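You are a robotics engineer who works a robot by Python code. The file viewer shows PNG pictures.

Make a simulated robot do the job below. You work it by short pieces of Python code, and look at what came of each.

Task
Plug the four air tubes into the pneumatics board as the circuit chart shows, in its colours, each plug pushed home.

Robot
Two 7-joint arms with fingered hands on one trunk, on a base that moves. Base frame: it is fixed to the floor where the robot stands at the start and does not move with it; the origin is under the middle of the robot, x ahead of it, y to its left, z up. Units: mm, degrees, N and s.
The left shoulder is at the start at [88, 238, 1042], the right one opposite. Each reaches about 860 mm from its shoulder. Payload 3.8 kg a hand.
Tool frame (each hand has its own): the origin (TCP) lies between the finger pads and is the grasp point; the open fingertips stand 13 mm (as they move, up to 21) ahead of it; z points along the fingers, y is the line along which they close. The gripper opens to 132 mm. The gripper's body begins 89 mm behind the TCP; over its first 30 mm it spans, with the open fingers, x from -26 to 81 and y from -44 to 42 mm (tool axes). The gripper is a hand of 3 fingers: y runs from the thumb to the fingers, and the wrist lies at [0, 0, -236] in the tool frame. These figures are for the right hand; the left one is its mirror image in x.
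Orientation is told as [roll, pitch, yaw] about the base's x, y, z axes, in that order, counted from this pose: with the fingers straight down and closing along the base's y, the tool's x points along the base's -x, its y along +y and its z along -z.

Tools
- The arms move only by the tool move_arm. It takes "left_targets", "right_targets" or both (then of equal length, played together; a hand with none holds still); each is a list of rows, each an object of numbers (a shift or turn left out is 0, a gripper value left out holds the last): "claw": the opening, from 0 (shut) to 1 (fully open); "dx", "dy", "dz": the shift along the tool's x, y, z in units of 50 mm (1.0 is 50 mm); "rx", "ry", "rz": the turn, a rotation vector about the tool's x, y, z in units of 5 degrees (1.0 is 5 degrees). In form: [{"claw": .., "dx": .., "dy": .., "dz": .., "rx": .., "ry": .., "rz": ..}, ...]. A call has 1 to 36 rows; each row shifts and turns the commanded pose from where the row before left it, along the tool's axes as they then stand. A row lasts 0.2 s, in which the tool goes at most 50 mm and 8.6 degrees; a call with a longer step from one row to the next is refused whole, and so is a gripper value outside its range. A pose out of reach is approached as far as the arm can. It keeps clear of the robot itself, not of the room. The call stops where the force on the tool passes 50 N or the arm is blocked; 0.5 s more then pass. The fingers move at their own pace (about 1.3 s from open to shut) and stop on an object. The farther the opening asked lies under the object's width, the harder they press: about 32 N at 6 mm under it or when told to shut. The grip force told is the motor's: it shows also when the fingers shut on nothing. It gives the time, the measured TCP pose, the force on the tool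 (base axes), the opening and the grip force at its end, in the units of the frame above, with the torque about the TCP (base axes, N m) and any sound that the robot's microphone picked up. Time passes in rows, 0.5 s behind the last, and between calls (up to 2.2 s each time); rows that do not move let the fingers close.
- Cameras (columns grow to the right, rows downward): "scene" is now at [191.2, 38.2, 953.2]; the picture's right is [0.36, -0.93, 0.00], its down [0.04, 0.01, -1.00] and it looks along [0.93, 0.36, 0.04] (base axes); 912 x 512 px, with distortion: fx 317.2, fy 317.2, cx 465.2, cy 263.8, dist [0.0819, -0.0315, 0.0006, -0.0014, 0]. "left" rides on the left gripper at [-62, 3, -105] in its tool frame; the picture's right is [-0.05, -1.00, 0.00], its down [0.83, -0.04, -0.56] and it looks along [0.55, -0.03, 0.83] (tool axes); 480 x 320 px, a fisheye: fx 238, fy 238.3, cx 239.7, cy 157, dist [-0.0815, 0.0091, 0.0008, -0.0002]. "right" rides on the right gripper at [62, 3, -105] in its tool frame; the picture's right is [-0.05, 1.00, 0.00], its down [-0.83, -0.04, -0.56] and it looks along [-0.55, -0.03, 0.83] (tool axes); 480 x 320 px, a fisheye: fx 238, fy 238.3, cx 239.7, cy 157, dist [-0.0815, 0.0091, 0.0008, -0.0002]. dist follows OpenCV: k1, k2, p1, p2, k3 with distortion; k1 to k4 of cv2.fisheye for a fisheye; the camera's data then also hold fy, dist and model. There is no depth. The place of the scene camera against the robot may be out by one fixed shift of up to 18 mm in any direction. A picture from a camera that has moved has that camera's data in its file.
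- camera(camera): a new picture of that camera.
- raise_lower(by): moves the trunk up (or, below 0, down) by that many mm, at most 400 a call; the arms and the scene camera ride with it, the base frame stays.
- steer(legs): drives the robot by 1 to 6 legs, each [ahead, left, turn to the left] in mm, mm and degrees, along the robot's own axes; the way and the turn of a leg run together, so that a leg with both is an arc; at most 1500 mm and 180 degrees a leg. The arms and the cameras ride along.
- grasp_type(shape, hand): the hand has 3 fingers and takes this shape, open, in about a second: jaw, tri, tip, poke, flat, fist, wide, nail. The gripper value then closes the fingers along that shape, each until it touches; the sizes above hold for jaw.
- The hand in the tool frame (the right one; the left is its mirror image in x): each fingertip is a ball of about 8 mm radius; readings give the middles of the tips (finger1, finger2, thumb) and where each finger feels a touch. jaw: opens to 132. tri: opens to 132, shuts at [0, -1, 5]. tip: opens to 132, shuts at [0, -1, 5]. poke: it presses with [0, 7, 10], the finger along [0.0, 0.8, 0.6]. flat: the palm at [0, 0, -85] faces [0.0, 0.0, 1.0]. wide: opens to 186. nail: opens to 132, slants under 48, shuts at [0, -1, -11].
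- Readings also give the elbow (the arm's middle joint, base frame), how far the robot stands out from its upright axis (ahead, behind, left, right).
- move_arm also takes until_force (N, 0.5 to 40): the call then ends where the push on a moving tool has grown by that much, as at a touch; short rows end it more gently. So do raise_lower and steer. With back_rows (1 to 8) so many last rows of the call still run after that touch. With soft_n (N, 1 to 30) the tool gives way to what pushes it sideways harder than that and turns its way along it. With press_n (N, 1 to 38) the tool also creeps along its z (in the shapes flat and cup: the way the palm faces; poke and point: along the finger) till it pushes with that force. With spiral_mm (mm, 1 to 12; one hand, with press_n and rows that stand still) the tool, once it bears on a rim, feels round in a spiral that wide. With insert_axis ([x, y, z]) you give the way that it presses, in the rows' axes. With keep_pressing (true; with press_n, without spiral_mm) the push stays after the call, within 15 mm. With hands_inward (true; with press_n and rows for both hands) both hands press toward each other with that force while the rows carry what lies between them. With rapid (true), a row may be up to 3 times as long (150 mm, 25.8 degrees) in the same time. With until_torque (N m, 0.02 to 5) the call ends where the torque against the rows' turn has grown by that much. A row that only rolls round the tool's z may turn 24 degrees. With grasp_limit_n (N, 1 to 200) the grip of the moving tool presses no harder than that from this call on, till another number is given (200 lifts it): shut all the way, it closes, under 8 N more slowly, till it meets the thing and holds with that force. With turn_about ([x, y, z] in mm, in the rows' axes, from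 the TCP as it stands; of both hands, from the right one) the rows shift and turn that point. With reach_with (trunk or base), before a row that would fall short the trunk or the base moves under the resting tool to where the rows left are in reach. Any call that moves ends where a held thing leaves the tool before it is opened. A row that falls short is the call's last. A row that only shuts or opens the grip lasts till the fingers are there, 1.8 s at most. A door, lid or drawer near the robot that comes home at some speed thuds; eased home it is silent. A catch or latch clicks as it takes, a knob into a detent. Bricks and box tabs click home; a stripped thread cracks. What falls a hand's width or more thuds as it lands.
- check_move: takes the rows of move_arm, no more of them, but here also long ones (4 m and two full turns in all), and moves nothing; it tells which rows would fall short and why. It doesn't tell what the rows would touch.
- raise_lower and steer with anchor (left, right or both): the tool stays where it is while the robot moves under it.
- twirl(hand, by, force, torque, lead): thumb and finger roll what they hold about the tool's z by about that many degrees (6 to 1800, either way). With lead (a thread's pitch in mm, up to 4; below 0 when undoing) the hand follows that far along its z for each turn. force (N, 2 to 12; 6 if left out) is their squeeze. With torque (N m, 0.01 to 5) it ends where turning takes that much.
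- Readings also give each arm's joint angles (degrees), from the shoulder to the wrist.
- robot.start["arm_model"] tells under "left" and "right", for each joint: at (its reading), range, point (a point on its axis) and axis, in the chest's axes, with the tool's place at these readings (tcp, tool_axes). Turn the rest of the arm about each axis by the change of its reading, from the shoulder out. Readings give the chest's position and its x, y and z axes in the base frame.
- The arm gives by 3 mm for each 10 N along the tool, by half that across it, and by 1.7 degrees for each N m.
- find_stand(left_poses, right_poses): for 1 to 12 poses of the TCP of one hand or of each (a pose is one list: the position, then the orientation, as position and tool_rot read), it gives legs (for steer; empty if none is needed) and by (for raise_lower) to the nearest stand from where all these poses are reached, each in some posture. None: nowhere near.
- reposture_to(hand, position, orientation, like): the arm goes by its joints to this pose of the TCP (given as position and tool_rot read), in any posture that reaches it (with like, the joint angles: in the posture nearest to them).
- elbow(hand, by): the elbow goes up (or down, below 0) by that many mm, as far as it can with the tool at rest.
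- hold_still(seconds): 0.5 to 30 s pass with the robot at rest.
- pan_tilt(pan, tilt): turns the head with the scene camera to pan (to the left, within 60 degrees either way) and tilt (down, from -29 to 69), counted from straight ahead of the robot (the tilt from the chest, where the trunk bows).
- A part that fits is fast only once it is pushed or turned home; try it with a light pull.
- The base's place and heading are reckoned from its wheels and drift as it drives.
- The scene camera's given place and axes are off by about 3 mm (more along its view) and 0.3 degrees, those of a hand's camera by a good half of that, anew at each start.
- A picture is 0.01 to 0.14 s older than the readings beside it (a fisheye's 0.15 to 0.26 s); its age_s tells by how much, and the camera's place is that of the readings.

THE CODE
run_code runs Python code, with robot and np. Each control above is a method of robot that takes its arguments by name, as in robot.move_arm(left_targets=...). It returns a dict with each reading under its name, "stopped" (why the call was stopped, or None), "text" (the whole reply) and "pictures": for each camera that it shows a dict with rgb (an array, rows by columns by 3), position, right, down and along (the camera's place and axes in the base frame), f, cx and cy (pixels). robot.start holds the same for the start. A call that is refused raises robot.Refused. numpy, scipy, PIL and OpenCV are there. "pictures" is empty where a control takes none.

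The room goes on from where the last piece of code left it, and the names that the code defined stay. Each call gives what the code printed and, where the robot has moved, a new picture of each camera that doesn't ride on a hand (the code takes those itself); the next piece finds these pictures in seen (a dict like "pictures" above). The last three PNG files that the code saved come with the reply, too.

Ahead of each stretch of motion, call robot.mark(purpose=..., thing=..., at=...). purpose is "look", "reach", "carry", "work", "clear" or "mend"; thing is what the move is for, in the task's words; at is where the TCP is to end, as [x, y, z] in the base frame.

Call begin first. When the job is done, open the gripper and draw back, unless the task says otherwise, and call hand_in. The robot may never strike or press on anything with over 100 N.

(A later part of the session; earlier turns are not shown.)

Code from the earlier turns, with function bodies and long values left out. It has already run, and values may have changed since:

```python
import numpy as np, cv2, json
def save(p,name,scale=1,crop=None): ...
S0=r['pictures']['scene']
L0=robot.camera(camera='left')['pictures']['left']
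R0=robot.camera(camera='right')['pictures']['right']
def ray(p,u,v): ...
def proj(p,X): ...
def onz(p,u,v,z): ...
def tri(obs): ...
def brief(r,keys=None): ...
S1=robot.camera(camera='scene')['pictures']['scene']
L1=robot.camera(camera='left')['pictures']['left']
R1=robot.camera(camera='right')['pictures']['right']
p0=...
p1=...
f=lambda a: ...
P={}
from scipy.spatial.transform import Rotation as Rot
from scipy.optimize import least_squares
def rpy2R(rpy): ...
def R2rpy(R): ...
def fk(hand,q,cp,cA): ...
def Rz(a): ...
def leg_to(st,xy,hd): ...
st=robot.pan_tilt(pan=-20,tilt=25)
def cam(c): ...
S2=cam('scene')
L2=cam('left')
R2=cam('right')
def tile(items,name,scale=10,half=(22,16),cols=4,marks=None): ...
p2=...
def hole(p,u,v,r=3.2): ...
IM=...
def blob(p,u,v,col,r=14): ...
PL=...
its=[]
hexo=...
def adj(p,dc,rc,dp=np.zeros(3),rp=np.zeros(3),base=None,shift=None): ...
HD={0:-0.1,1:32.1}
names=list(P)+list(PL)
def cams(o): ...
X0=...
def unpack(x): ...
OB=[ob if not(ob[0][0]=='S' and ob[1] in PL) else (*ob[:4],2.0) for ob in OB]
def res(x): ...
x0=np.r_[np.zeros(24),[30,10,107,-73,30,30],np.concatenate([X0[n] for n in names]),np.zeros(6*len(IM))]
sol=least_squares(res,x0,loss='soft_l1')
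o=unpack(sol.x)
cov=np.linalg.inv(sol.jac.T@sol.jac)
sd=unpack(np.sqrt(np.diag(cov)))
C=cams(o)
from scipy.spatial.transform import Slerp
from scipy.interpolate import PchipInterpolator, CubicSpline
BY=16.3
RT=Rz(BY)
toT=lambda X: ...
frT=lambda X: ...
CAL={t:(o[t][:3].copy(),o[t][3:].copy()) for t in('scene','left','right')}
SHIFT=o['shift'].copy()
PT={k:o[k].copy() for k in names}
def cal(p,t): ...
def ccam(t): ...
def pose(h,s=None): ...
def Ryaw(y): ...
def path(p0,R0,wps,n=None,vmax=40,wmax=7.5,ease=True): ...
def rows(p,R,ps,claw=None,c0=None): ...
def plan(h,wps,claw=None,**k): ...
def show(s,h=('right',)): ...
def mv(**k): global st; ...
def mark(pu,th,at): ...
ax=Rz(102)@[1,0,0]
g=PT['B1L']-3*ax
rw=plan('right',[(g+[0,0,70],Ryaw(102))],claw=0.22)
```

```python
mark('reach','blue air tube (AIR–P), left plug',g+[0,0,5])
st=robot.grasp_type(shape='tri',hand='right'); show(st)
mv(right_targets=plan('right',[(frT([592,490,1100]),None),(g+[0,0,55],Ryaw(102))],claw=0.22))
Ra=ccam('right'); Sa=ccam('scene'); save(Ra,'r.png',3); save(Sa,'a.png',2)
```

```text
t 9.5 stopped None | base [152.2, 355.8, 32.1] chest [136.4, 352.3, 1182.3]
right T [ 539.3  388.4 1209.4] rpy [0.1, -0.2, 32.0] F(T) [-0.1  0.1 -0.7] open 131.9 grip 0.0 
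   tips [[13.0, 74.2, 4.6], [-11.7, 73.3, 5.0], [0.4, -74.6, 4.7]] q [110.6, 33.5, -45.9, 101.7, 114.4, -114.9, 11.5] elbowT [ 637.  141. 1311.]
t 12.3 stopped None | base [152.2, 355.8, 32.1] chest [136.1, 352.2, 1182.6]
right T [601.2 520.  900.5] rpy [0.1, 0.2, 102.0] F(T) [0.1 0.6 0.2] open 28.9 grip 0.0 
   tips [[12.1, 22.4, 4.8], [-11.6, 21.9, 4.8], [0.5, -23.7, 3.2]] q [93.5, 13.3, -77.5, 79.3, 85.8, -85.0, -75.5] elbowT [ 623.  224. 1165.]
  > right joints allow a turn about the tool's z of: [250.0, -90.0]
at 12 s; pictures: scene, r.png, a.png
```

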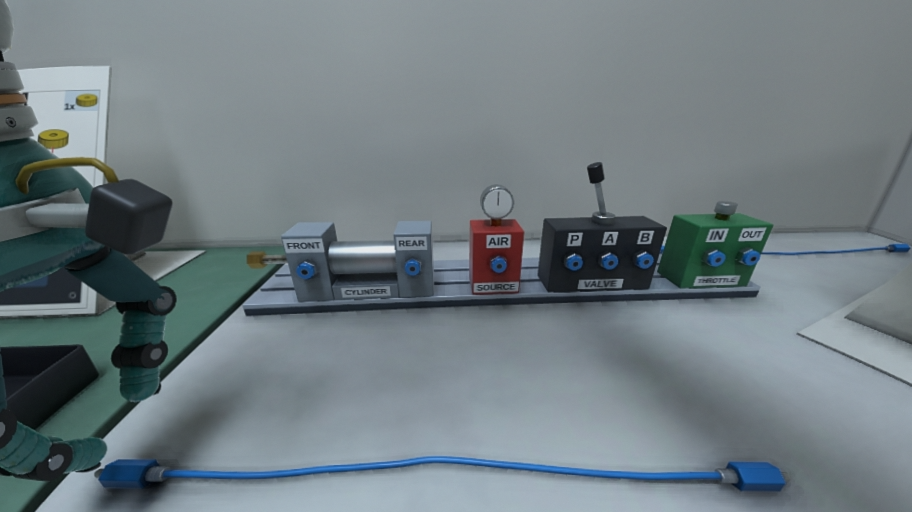

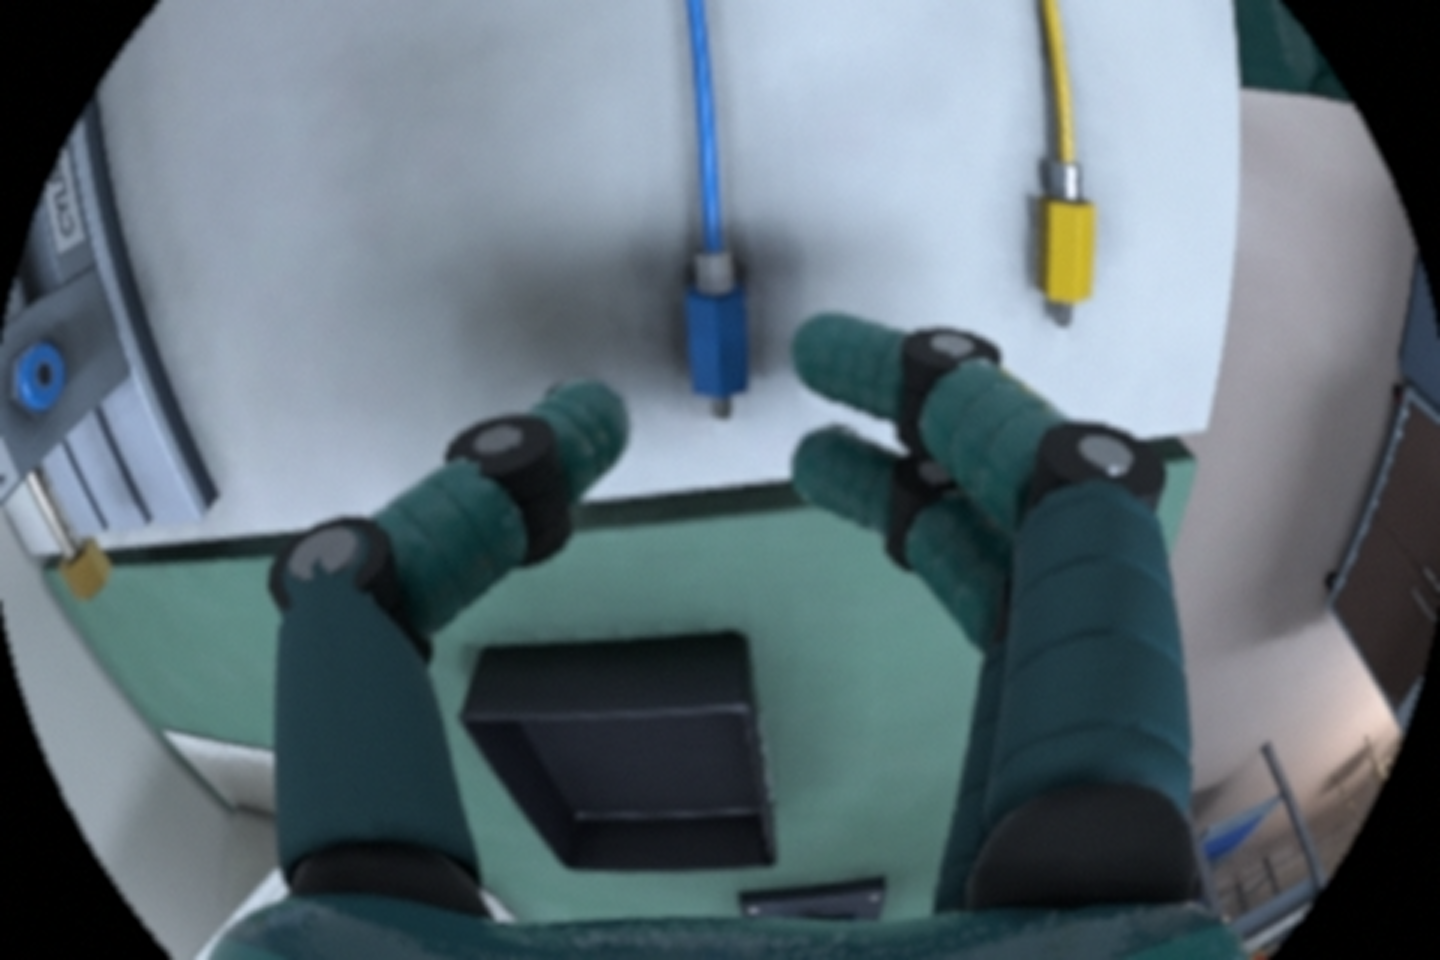

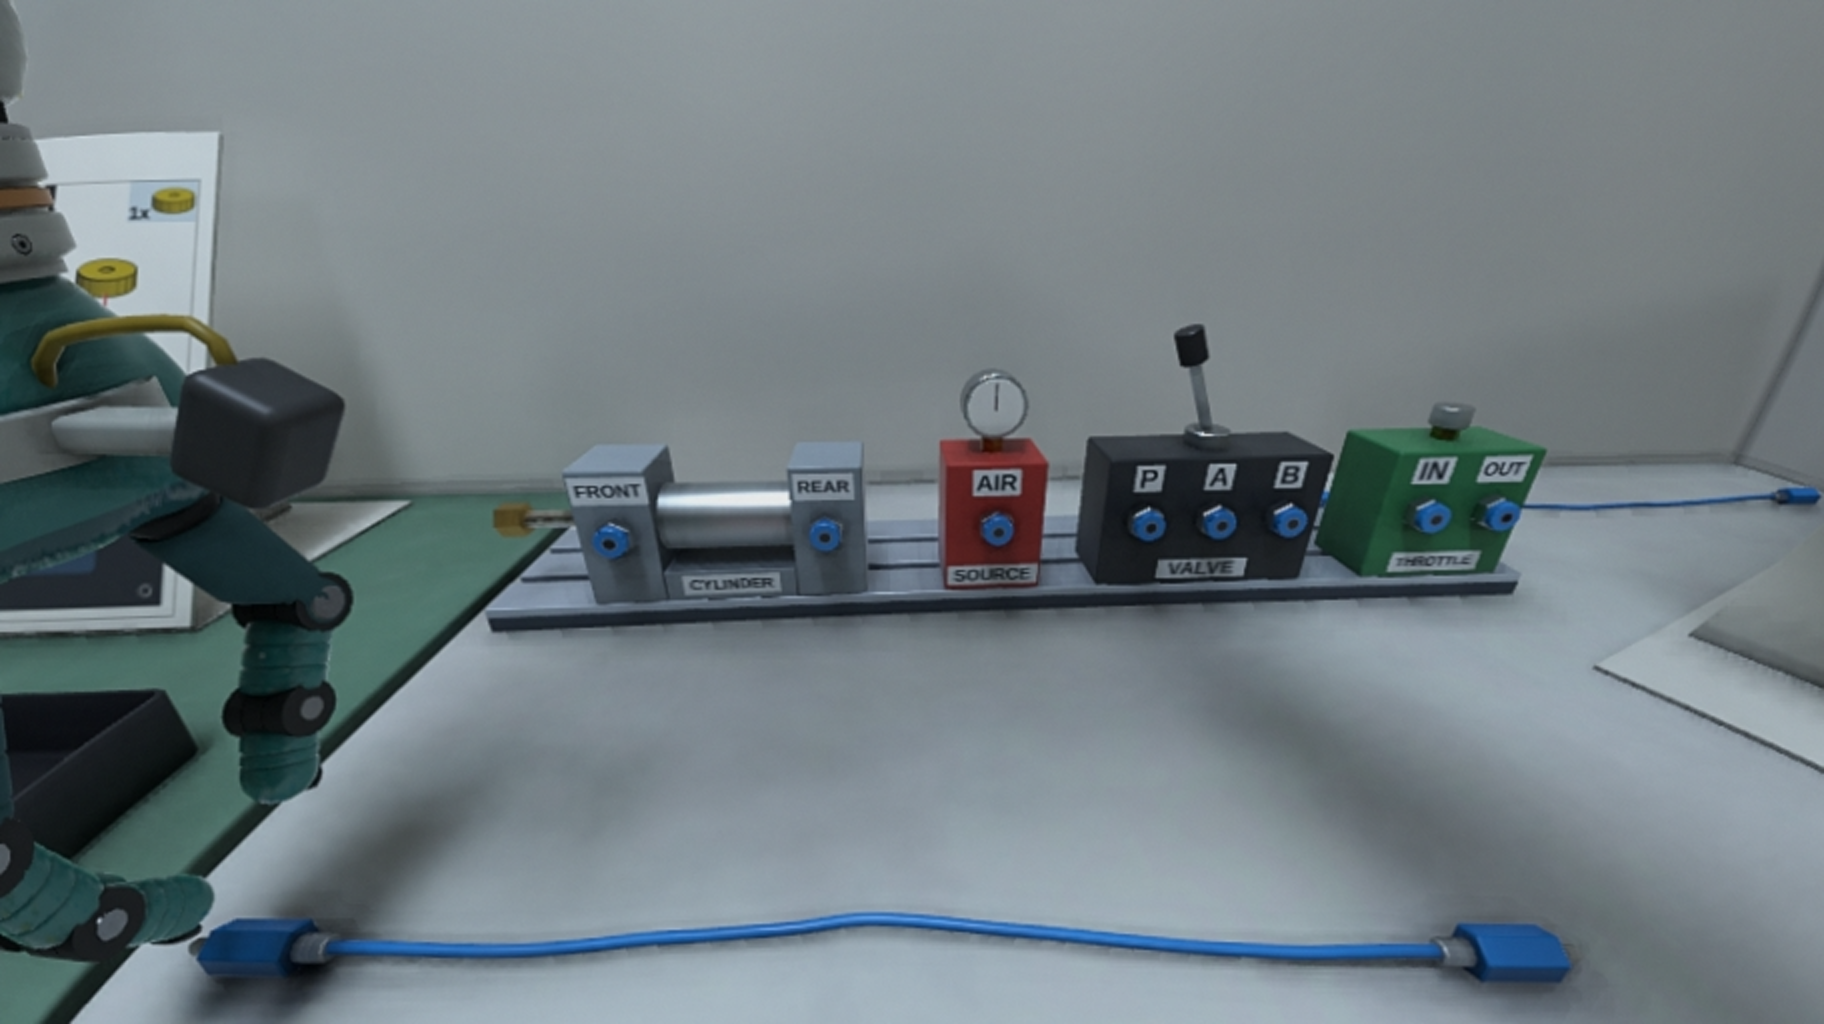

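```python
def totool(p,h,s=None):
    t,R=pose(h,s); q=dict(p); q['position']=R.T@(p['position']-t)
    for k in('right','down','along'): q[k]=R.T@p[k]
    return q
Rt=totool(Ra,'right'); St=totool(Sa,'right'); print(Rt['position'],Rt['right'],Rt['down'],Rt['along'])
def onx(p,u,v,x):
    o_,d=ray(p,u,v); return o_+d*(x-o_[0])/d[0]
print('finger DIP cap',tri([(Rt,950/3-.33,345/3-.33),(St,119/2,923/2)]), onx(Rt,950/3,345/3,22))
print('finger PIP cap',onx(Rt,1103/3,453/3,23))
print('thumb DIP cap',tri([(Rt,498/3-.33,437/3-.33),(St,313/2,706/2)]),'PIP',tri([(Rt,325/3-.33,550/3-.33),(St,327/2,603/2)]))
def plugmodel(c,a,up=np.array([0,0,1.]),L=25.2,Rr=7.9,nl=10,nr=3,fl=10,fr=4.5,roll=30):
    a=np.array(a,float)/np.linalg.norm(a); up=up-a*(up@a); up=up/np.linalg.norm(up); n=np.cross(up,a)
    ring=lambda x,r,k,o=0:np.array([c+a*x+r*(n*np.cos(t)+up*np.sin(t)) for t in np.radians(np.linspace(0,360,k+1)+o)])
    A_,B_=ring(L/2,Rr,6,roll),ring(-L/2,Rr,6,roll)
    return [A_,B_]+[np.array([A_[i],B_[i]]) for i in range(6)]+[ring(L/2+nl,nr,12),ring(-L/2-fl,fr,12)]
def ov(p,segs): return [proj(p,s) for s in segs]
tips=[np.array(t) for t in st['right_fingertips']]
def circ(p,c,r):
    d=c-p['position']; d=d/np.linalg.norm(d); a=np.cross(d,[0.3,0.5,0.8]); a/=np.linalg.norm(a); b=np.cross(d,a)
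    return np.array([c+r*(a*np.cos(t)+b*np.sin(t)) for t in np.linspace(0,2*np.pi,25)])
m=plugmodel(PT['B1L'],ax)
tile([(Ra,240,125,ov(Ra,m)+ov(Rt,[circ(Rt,t,8) for t in tips])),(Sa,120,440,ov(Sa,m)+ov(St,[circ(St,t,8) for t in tips]))],'a.png',7,(60,60),2)
tile([(Ra,355,82,ov(Ra,plugmodel(PT['Y2L'],Rz(106)@[1,0,0]))),(Ra,20,125,ov(Ra,[PT['FRONT']]))],'b.png',9,(30,36),2)
```

```text
[  62.84    2.86 -105.69] [-0.05  1.   -0.  ] [-0.83 -0.04 -0.56] [-0.55 -0.03  0.83]
finger DIP cap (array([ 22.27,  34.14, -10.74]), [1.8, 1.8]) [ 22.    34.44 -14.14]
finger PIP cap [ 23.    44.38 -45.73]
thumb DIP cap (array([ 12.34, -34.88, -15.74]), [1.7, 1.7]) PIP (array([ 11.4 , -54.38, -42.3 ]), [1.2, 1.2])
at 12 s; pictures: a.png, b.png
```

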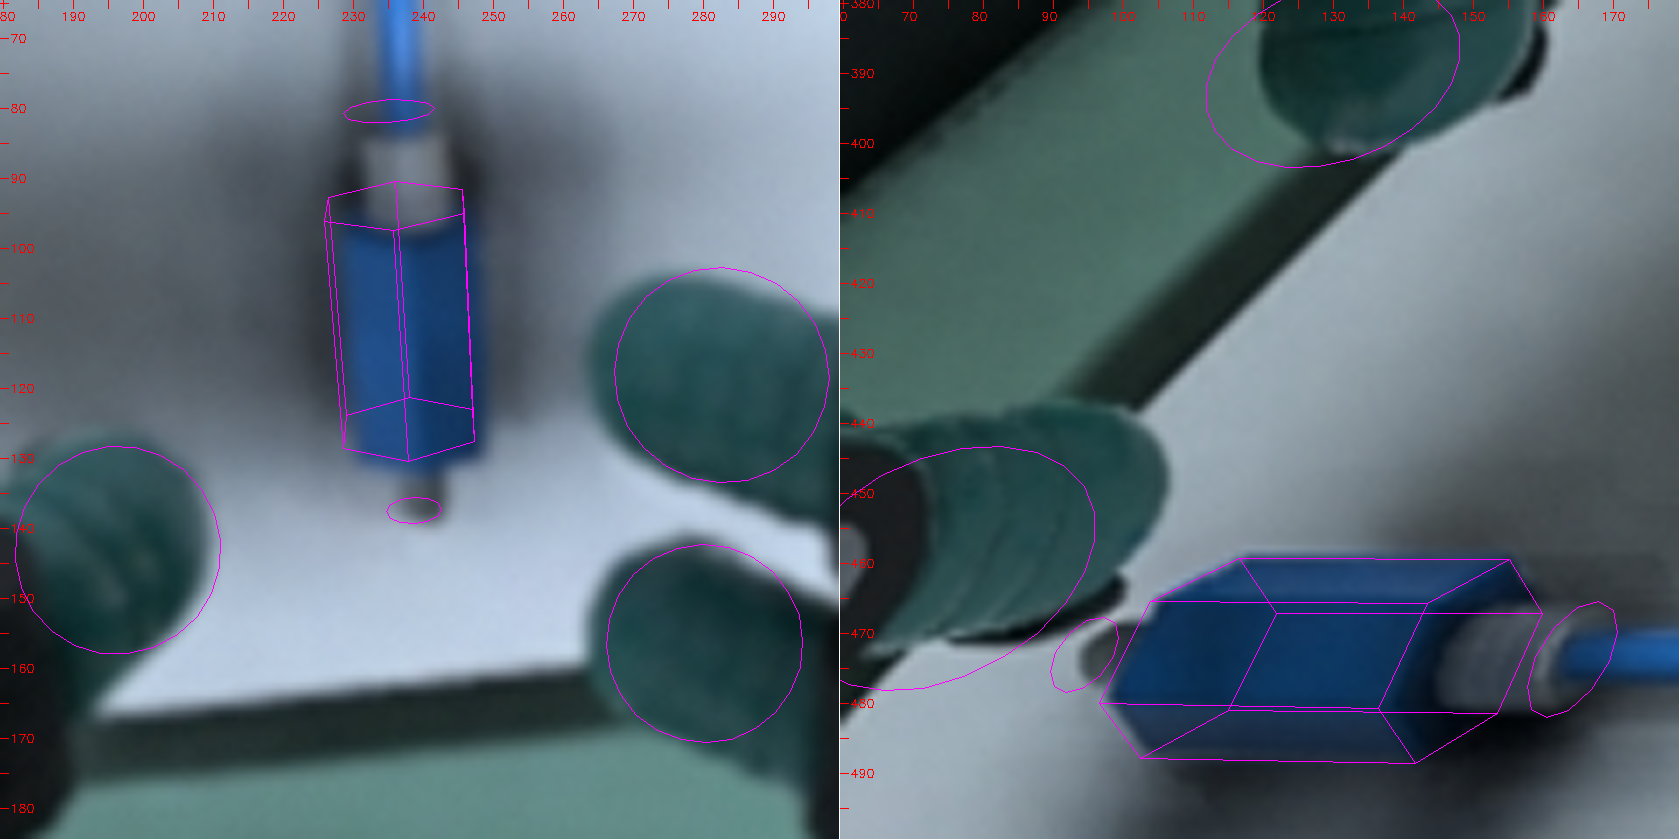

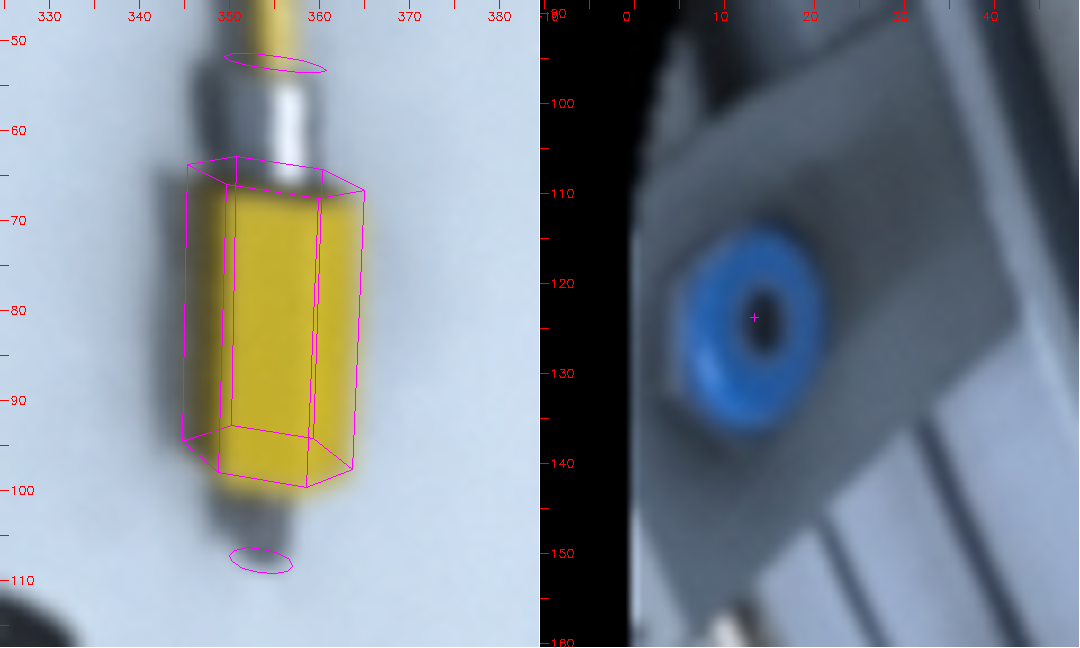

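```python
p,R=pose('right')
g=PT['B1L']+R@np.array([-0.8,2.0,0])-3*ax
Rg=Ryaw(101.5)
ps=path(p,R,[(np.r_[g[:2],857],Rg)],vmax=12,ease=False)+[(np.r_[g[:2],857-i],Rg) for i in range(1,11)]
rw=rows(p,R,ps)+[dict(dz=-1.2/50)]
mark('reach','blue air tube (AIR–P), left plug',np.r_[g[:2],853])
mv(right_targets=rw,until_force=2.5,back_rows=1)
Rb=ccam('right'); Sb=ccam('scene'); Rt=totool(Rb,'right')
tips=[np.array(t) for t in st['right_fingertips']]
tile([(Rb,240,135,ov(Rb,m)+ov(Rt,[circ(Rt,t,8) for t in tips])),(Sb,130,455)],'a.png',7,(60,55),2)
```

```text
t 16.4 stopped None | base [152.2, 355.8, 32.1] chest [136.2, 352.1, 1182.6]
right T [602.2 520.7 857.1] rpy [0.1, -0.2, 101.6] F(T) [-0.5  0.3  0. ] open 28.8 grip 0.0 
   tips [[12.1, 22.4, 4.8], [-11.6, 21.9, 4.8], [0.5, -23.7, 3.2]] q [89.5, 11.4, -80.0, 76.9, 82.1, -81.5, -76.2] elbowT [ 618.  225. 1142.]
  > right joints allow a turn about the tool's z of: [270.0, -90.0]
  > a touch in row 10; it went on from row 15
at 16 s; pictures: scene, a.png
```

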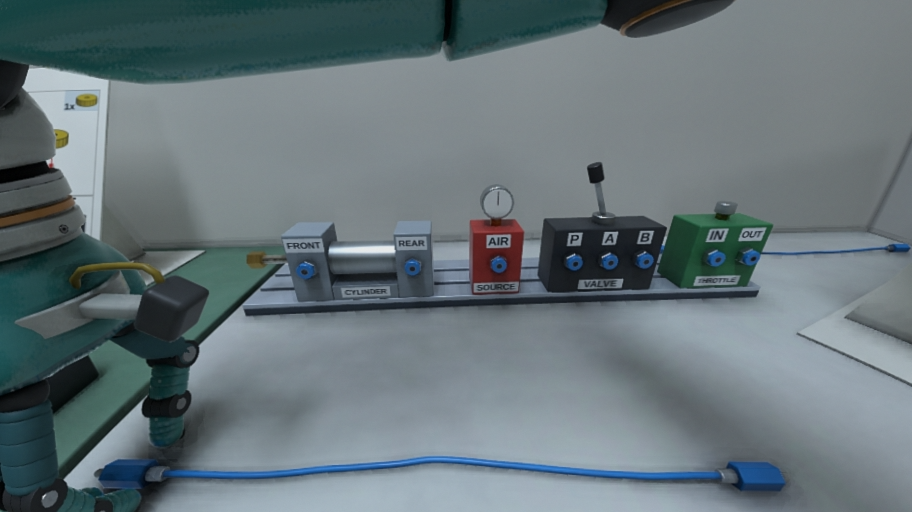

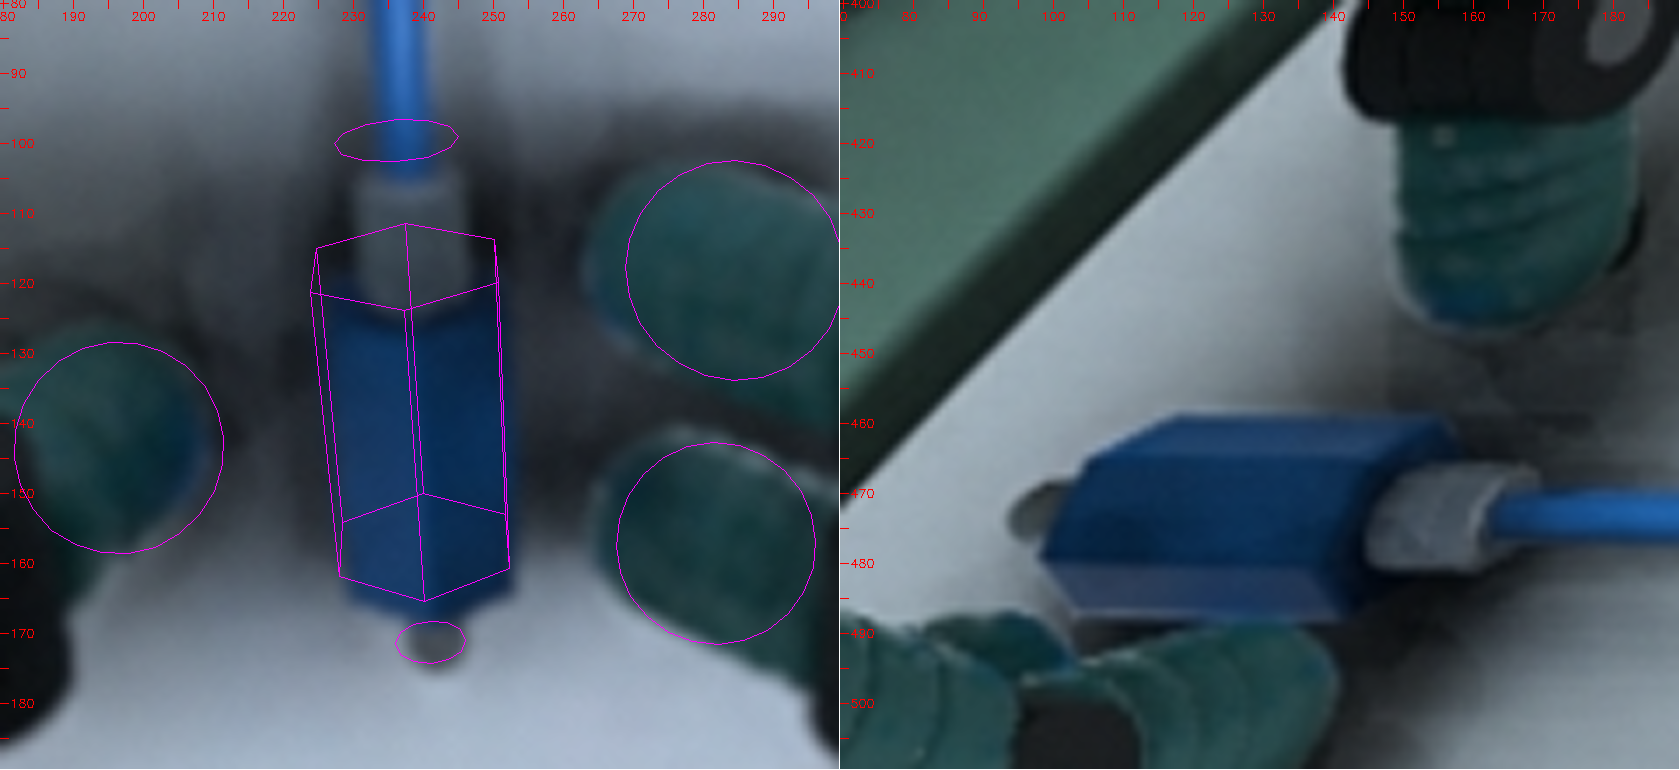

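```python
mv(right_targets=[dict(dz=2.0/50,dy=0.5/50),dict(claw=0.0),dict(claw=0.0)])
Rc=ccam('right'); Sc=ccam('scene'); Rt=totool(Rc,'right')
tips=[np.array(t) for t in st['right_fingertips']]
tile([(Rc,240,135,ov(Rt,[circ(Rt,t,8) for t in tips])),(Sc,130,455)],'a.png',7,(60,55),2)
```

```text
t 17.7 stopped None | base [152.2, 355.8, 32.1] chest [136.2, 352.1, 1182.5]
right T [603.1 521.  854.1] rpy [0.0, -0.1, 101.6] F(T) [1.4 0.  2.9] open 10.2 grip 5.4 
   tips [[12.0, 11.8, 4.4], [-12.2, 12.4, 4.5], [-0.4, -14.5, 4.7]] q [89.4, 11.4, -80.2, 76.8, 81.9, -81.4, -76.2] elbowT [ 620.  225. 1139.]
  > left_mean force: [-0.08, 0.03, -0.03]
  > right_mean force: [1.14, 0.06, 3.41]
  > right_touch: [[8.0, 8.1, 7.5], [-11.2, 7.5, 8.6], [-0.1, -10.5, 10.2]]
  > right joints allow a turn about the tool's z of: [270.0, -90.0]
at 18 s; pictures: scene, a.png
```

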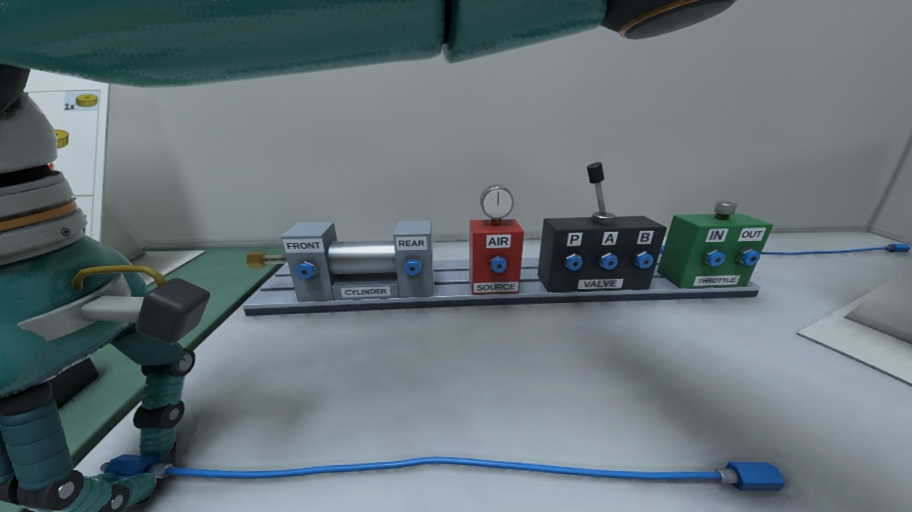

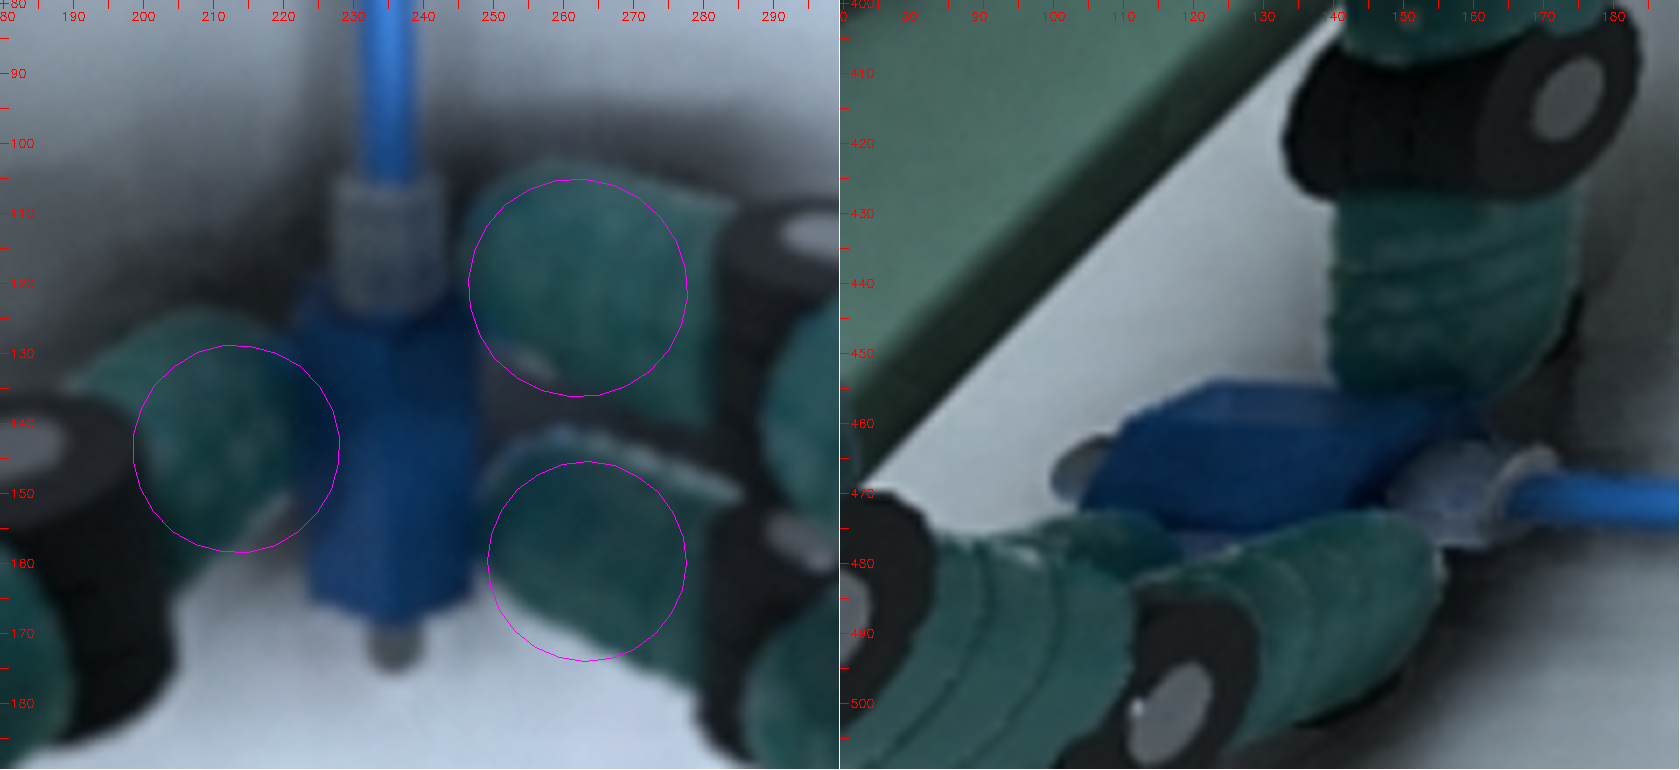

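```python
p,R=pose('right')
mark('carry','blue air tube (AIR–P), left plug',p+[0,0,45])
mv(right_targets=[dict(dz=-d/50) for d in (3,8,12,14,8)])
Rd=ccam('right'); Sd=ccam('scene'); Rt=totool(Rd,'right')
tips=[np.array(t) for t in st['right_fingertips']]
tile([(Rd,240,135),(Sd,100,435)],'a.png',7,(60,55),2)
```

```text
t 19.0 stopped stopped in row 5 (right hand): the held thing left the tool; the commanded pose is now the measured one | base [152.2, 355.8, 32.1] chest [136.3, 352.3, 1182.6]
right T [603.2 520.6 872.4] rpy [0.0, -0.1, 101.6] F(T) [-0.3 -0.1  0.8] open 0.0 grip 17.1 
   tips [[11.8, 5.6, 5.1], [-12.2, 5.8, 5.6], [0.3, -6.9, 4.3]] q [90.6, 12.1, -78.6, 77.9, 82.9, -83.2, -75.8] elbowT [ 622.  225. 1148.]
  > right joints allow a turn about the tool's z of: [250.0, -90.0]
  > stopped in row 5 (right hand): the held thing left the tool; the commanded pose is now the measured one
at 19 s; pictures: scene, a.png
```

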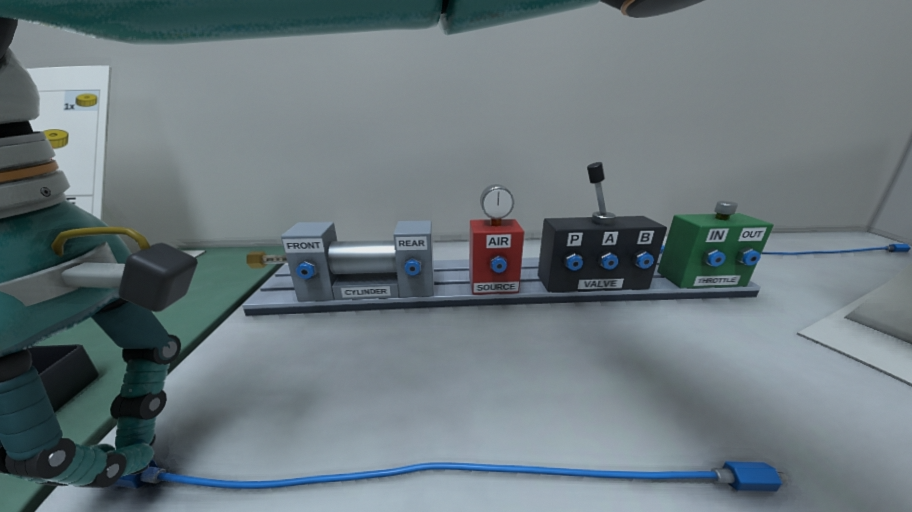

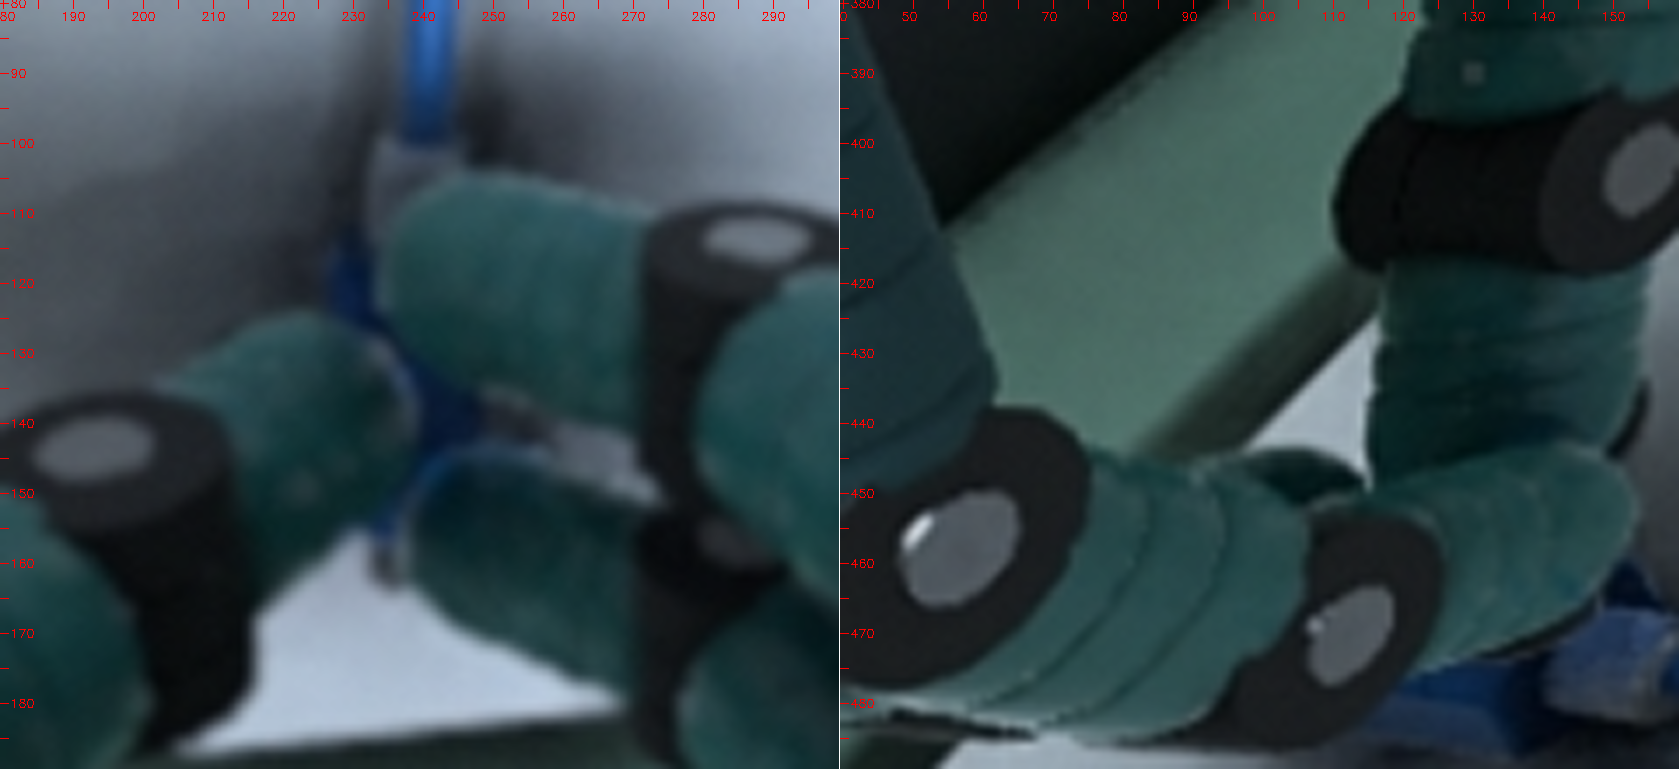

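```python
def bright(p,g=1.8):
    q=dict(p); q['rgb']=(255*(p['rgb']/255.)**(1/g)).astype(np.uint8); return q
tile([(bright(Sb),130,460),(bright(Sc),120,460)],'a.png',6,(75,52),2)
tile([(bright(Ra),240,115),(bright(Rb),240,138),(bright(Rc),236,138)],'b.png',10,(24,42),3)
tile([(bright(Rc),240,150)],'c.png',6,(120,60),1)
```

```text
at 19 s; pictures: a.png, b.png, c.png
```

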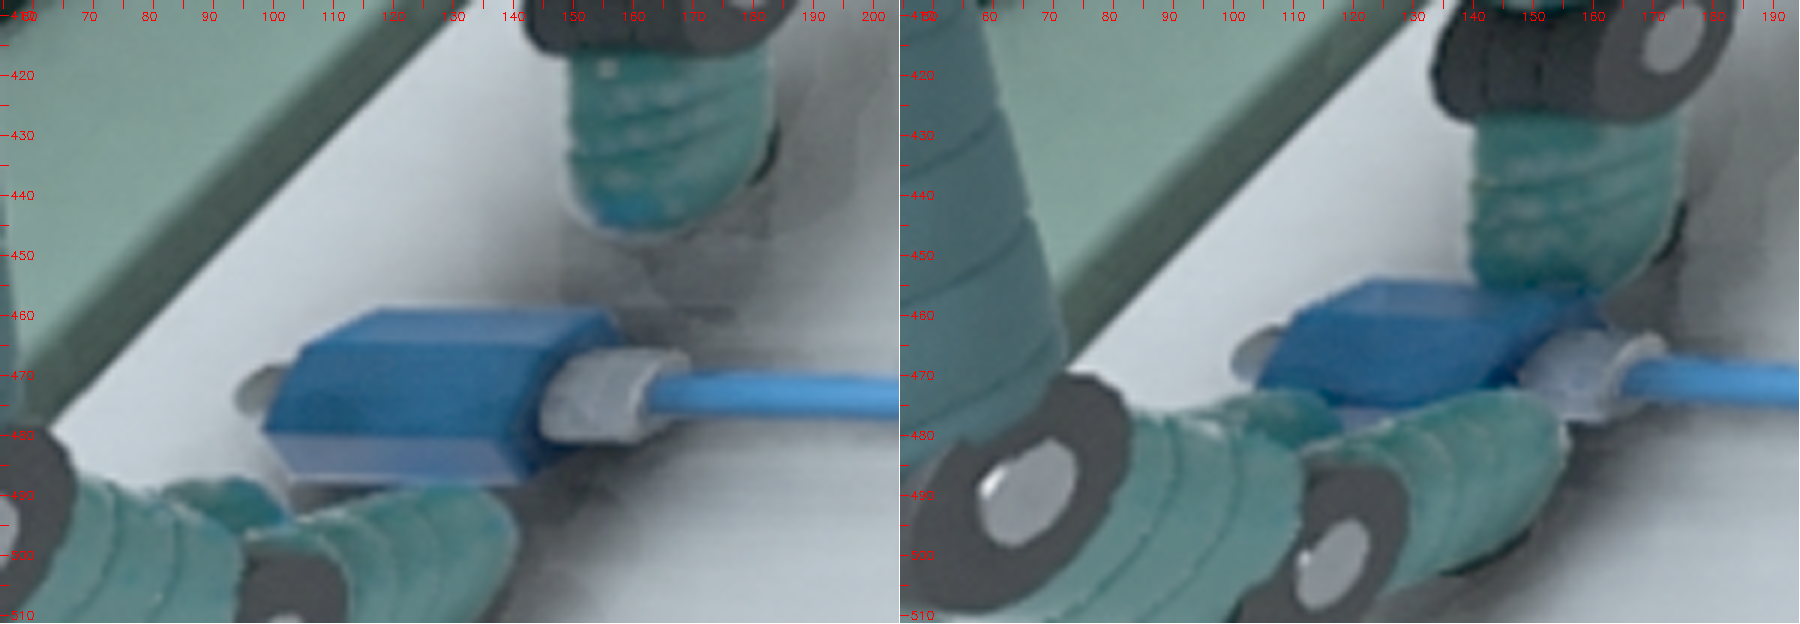

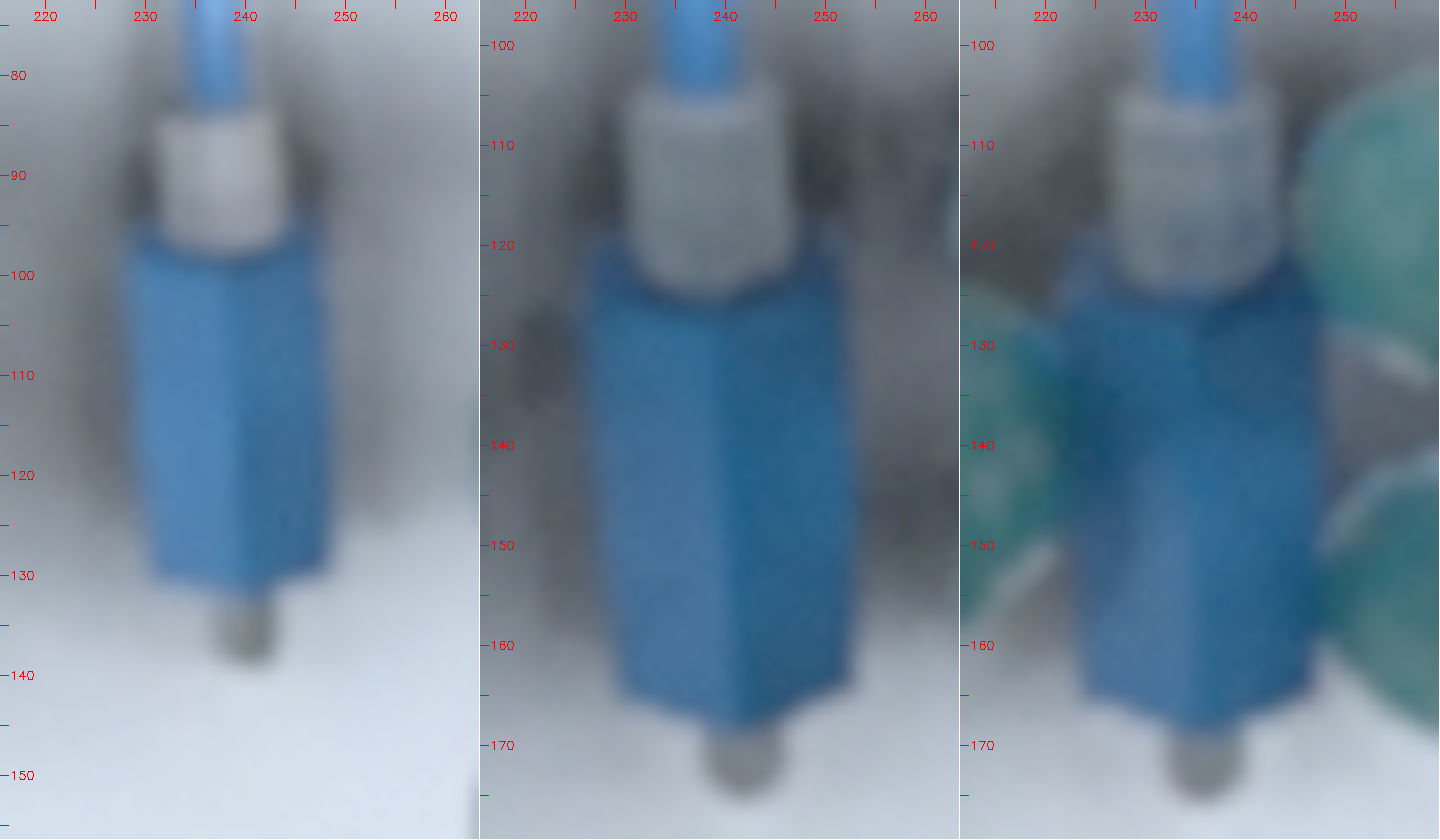

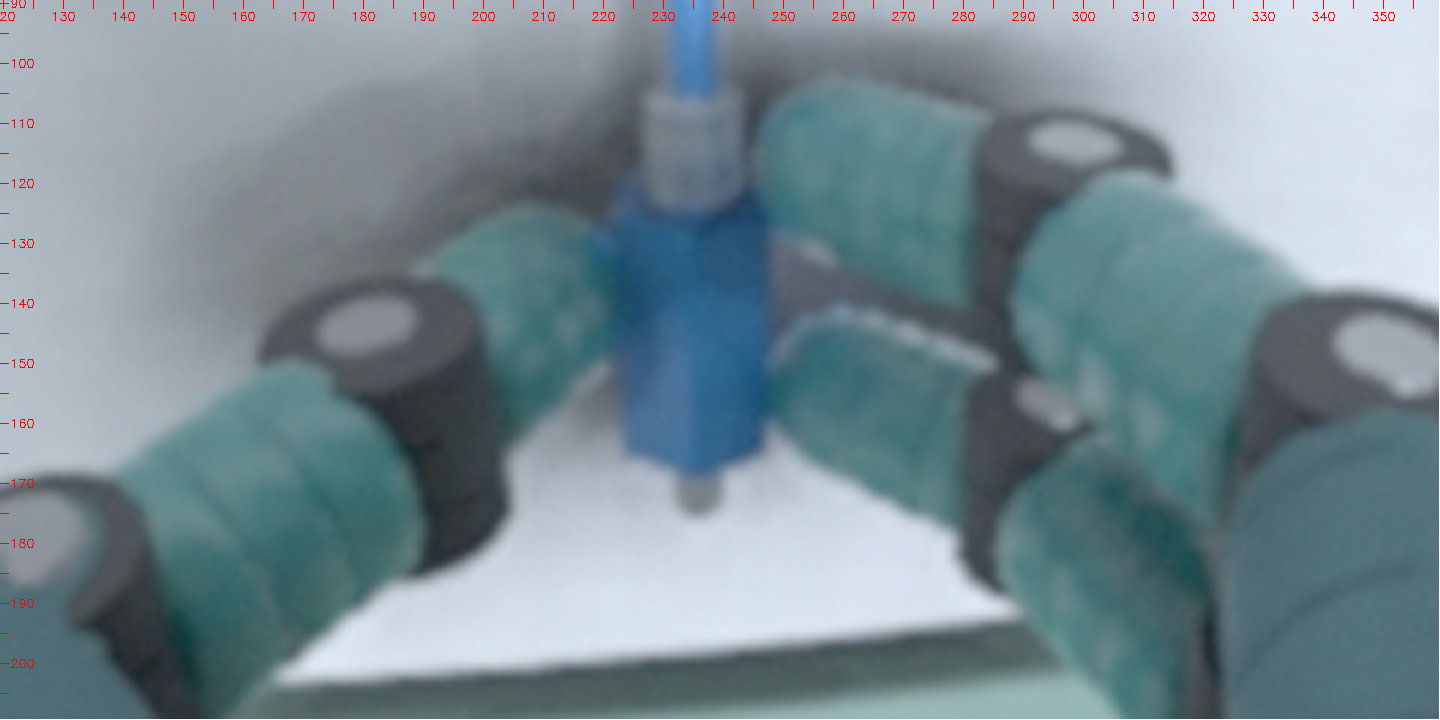

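```python
# two/three view fit in base frame; right cam poses as read, scene camera free by a few mm
hexS={(1,150):(117.5,458.3),(-1,150):(155,458.5),(1,90):(104.5,464.5),(-1,90):(144,465),(1,30):(98,479.3),(-1,30):(138,479.8),(1,-30):(103.5,487.5),(-1,-30):(143,488)}
# angle measured from robot side (fingers side, +y tool)
hexRb={(1,90):(241.7,168.3),(1,30):(252.7,164),(1,150):(229.5,164.7),(-1,90):(238.7,126.6),(-1,30):(251.7,123),(-1,150):(225.5,124)}
hexRa={(1,90):(239.8,132.2),(1,30):(248.5,129.6),(1,150):(230.5,130.3),(-1,90):(238,99.3),(-1,30):(247.7,97),(-1,150):(227.8,97.7)}
thS=[(149,435),(151,442),(155,445.8),(162,447),(170,445.3),(176,441.5)]
thR=[(208.5,141),(205,131),(195,125.5),(205.5,151)]
f1S=[(140.7,498),(138,491),(131,488.3),(139,506)]
f1R=[(263,118),(266,108),(275,102.5),(266,127)]
caps=[(Ra,Sa,(950/3-.33,345/3-.33),(59,461)),(Ra,Sa,(498/3-.33,437/3-.33),(156,352.5)),(Ra,Sa,(325/3-.33,550/3-.33),(163,301)),(Rc,Sc,(298.7,113),(116.5,501.5)),(Rc,Sc,(180.5,143.5),(173,413.3)),(Rc,Sc,(350.5,147.5),(66,489))]
def rd(p,uv,c):
    o_,d=ray(p,*uv); return np.linalg.norm(np.cross(c-o_,d))
def res2(x):
    c=x[:3];yy,L,Rr=x[3:6];ds=x[6:12];T=x[12:15];F=x[15:18];rt=x[18];cp=x[19:37].reshape(6,3);dr=x[37:40]
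    S=lambda p:adj(p,np.zeros(3),np.zeros(3),ds[:3],ds[3:])
    a=Rz(yy)@[1,0,0]; n=np.cross([0,0,1],a); r=[]
    for p,hx in((S(Sb),hexS),(Rb,hexRb),(adj(Ra,np.zeros(3),np.zeros(3),dr),hexRa)):
        for (s,an),uv in hx.items():
            X=c+a*s*L/2+Rr*(n*np.cos(np.radians(an))+np.array([0,0,1])*np.sin(np.radians(an))); r+=list((proj(p,X)-uv)/0.5)
    for p,l,cc in((S(Sb),thS,T),(Rb,thR,T),(S(Sb),f1S,F),(Rb,f1R,F)): r+=[(rd(p,uv,cc)-rt)/0.4 for uv in l]
    for (pr,ps_,u1,u2),X in zip(caps,cp): r+=list((proj(pr,X)-u1)/0.8)+list((proj(S(ps_),X)-u2)/0.8)
    r+=list(ds[:3]/3)+list(ds[3:]/0.2)+list(dr/0.7)+[(rt-8)/0.5]
    for k,uv in p2.items(): pass
    return np.array(r)
tb=frT([602.2,520.7,857.1]); Rb_=rpy2R([0.1,-0.2,101.6])
x0=np.r_[PT['B1L'],102,25,8,np.zeros(6),tb+Rb_@[0.5,-23.7,3.2],tb+Rb_@[12,22.4,4.8],8,np.concatenate([tri([(a,*u),(b,*v)])[0] for a,b,u,v in caps]),np.zeros(3)]
s2=least_squares(res2,x0); x=s2.x; sd=np.sqrt(np.diag(np.linalg.inv(s2.jac.T@s2.jac)))
print(s2.cost,len(s2.fun)); print('plug',x[:6],sd[:6],'tool',Rb_.T@(x[:3]-tb)); print('ds',x[6:12]); print('thumb',Rb_.T@(x[12:15]-tb),sd[12:15],'f1',Rb_.T@(x[15:18]-tb),x[18])
tc=frT([603.1,521,854.1]); print([Rb_.T@(X-tc) for X in x[19:37].reshape(6,3)[3:]])
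```

```text
19.501258436053483 92
plug [431.65 673.91 844.31 101.81  25.9    7.96] [0.17 0.94 1.65 0.29 0.35 0.12] tool [-5.02 -0.85 12.81]
ds [-3.34 -0.8   1.01  0.03 -0.04  0.02]
thumb [ -1.03 -26.6    8.65] [0.45 1.17 1.84] f1 [10.12 20.47  9.75] 8.631418906997073
[array([21.12, 27.79, -8.43]), array([ 11.  , -26.39, -13.79]), array([ 21.36,  40.6 , -39.65])]
at 19 s; pictures: none, as the robot has not moved
```

```python
p,R=pose('right')
mark('mend','blue air tube (AIR–P), left plug',p)
mv(right_targets=[dict(claw=0.2)])
Re=ccam('right'); Se=ccam('scene')
tile([(bright(Re,1.4),240,130),(bright(Se,1.4),120,460)],'a.png',8,(50,50),2)
```

```text
t 20.0 stopped None | base [152.2, 355.8, 32.1] chest [136.2, 352.1, 1182.6]
right T [603.  520.5 872.6] rpy [0.1, -0.1, 101.6] F(T) [-0.2 -0.2  0.1] open 25.7 grip 0.1 
   tips [[12.2, 22.1, 4.6], [-11.4, 21.0, 4.2], [0.3, -22.0, 3.3]] q [90.6, 12.2, -78.6, 77.9, 83.0, -83.2, -75.9] elbowT [ 622.  225. 1148.]
  > left_mean force: [-0.1, 0.04, 0.03]
  > right_mean force: [0.17, -0.2, 0.08]
  > right joints allow a turn about the tool's z of: [250.0, -90.0]
at 20 s; pictures: scene, a.png
```

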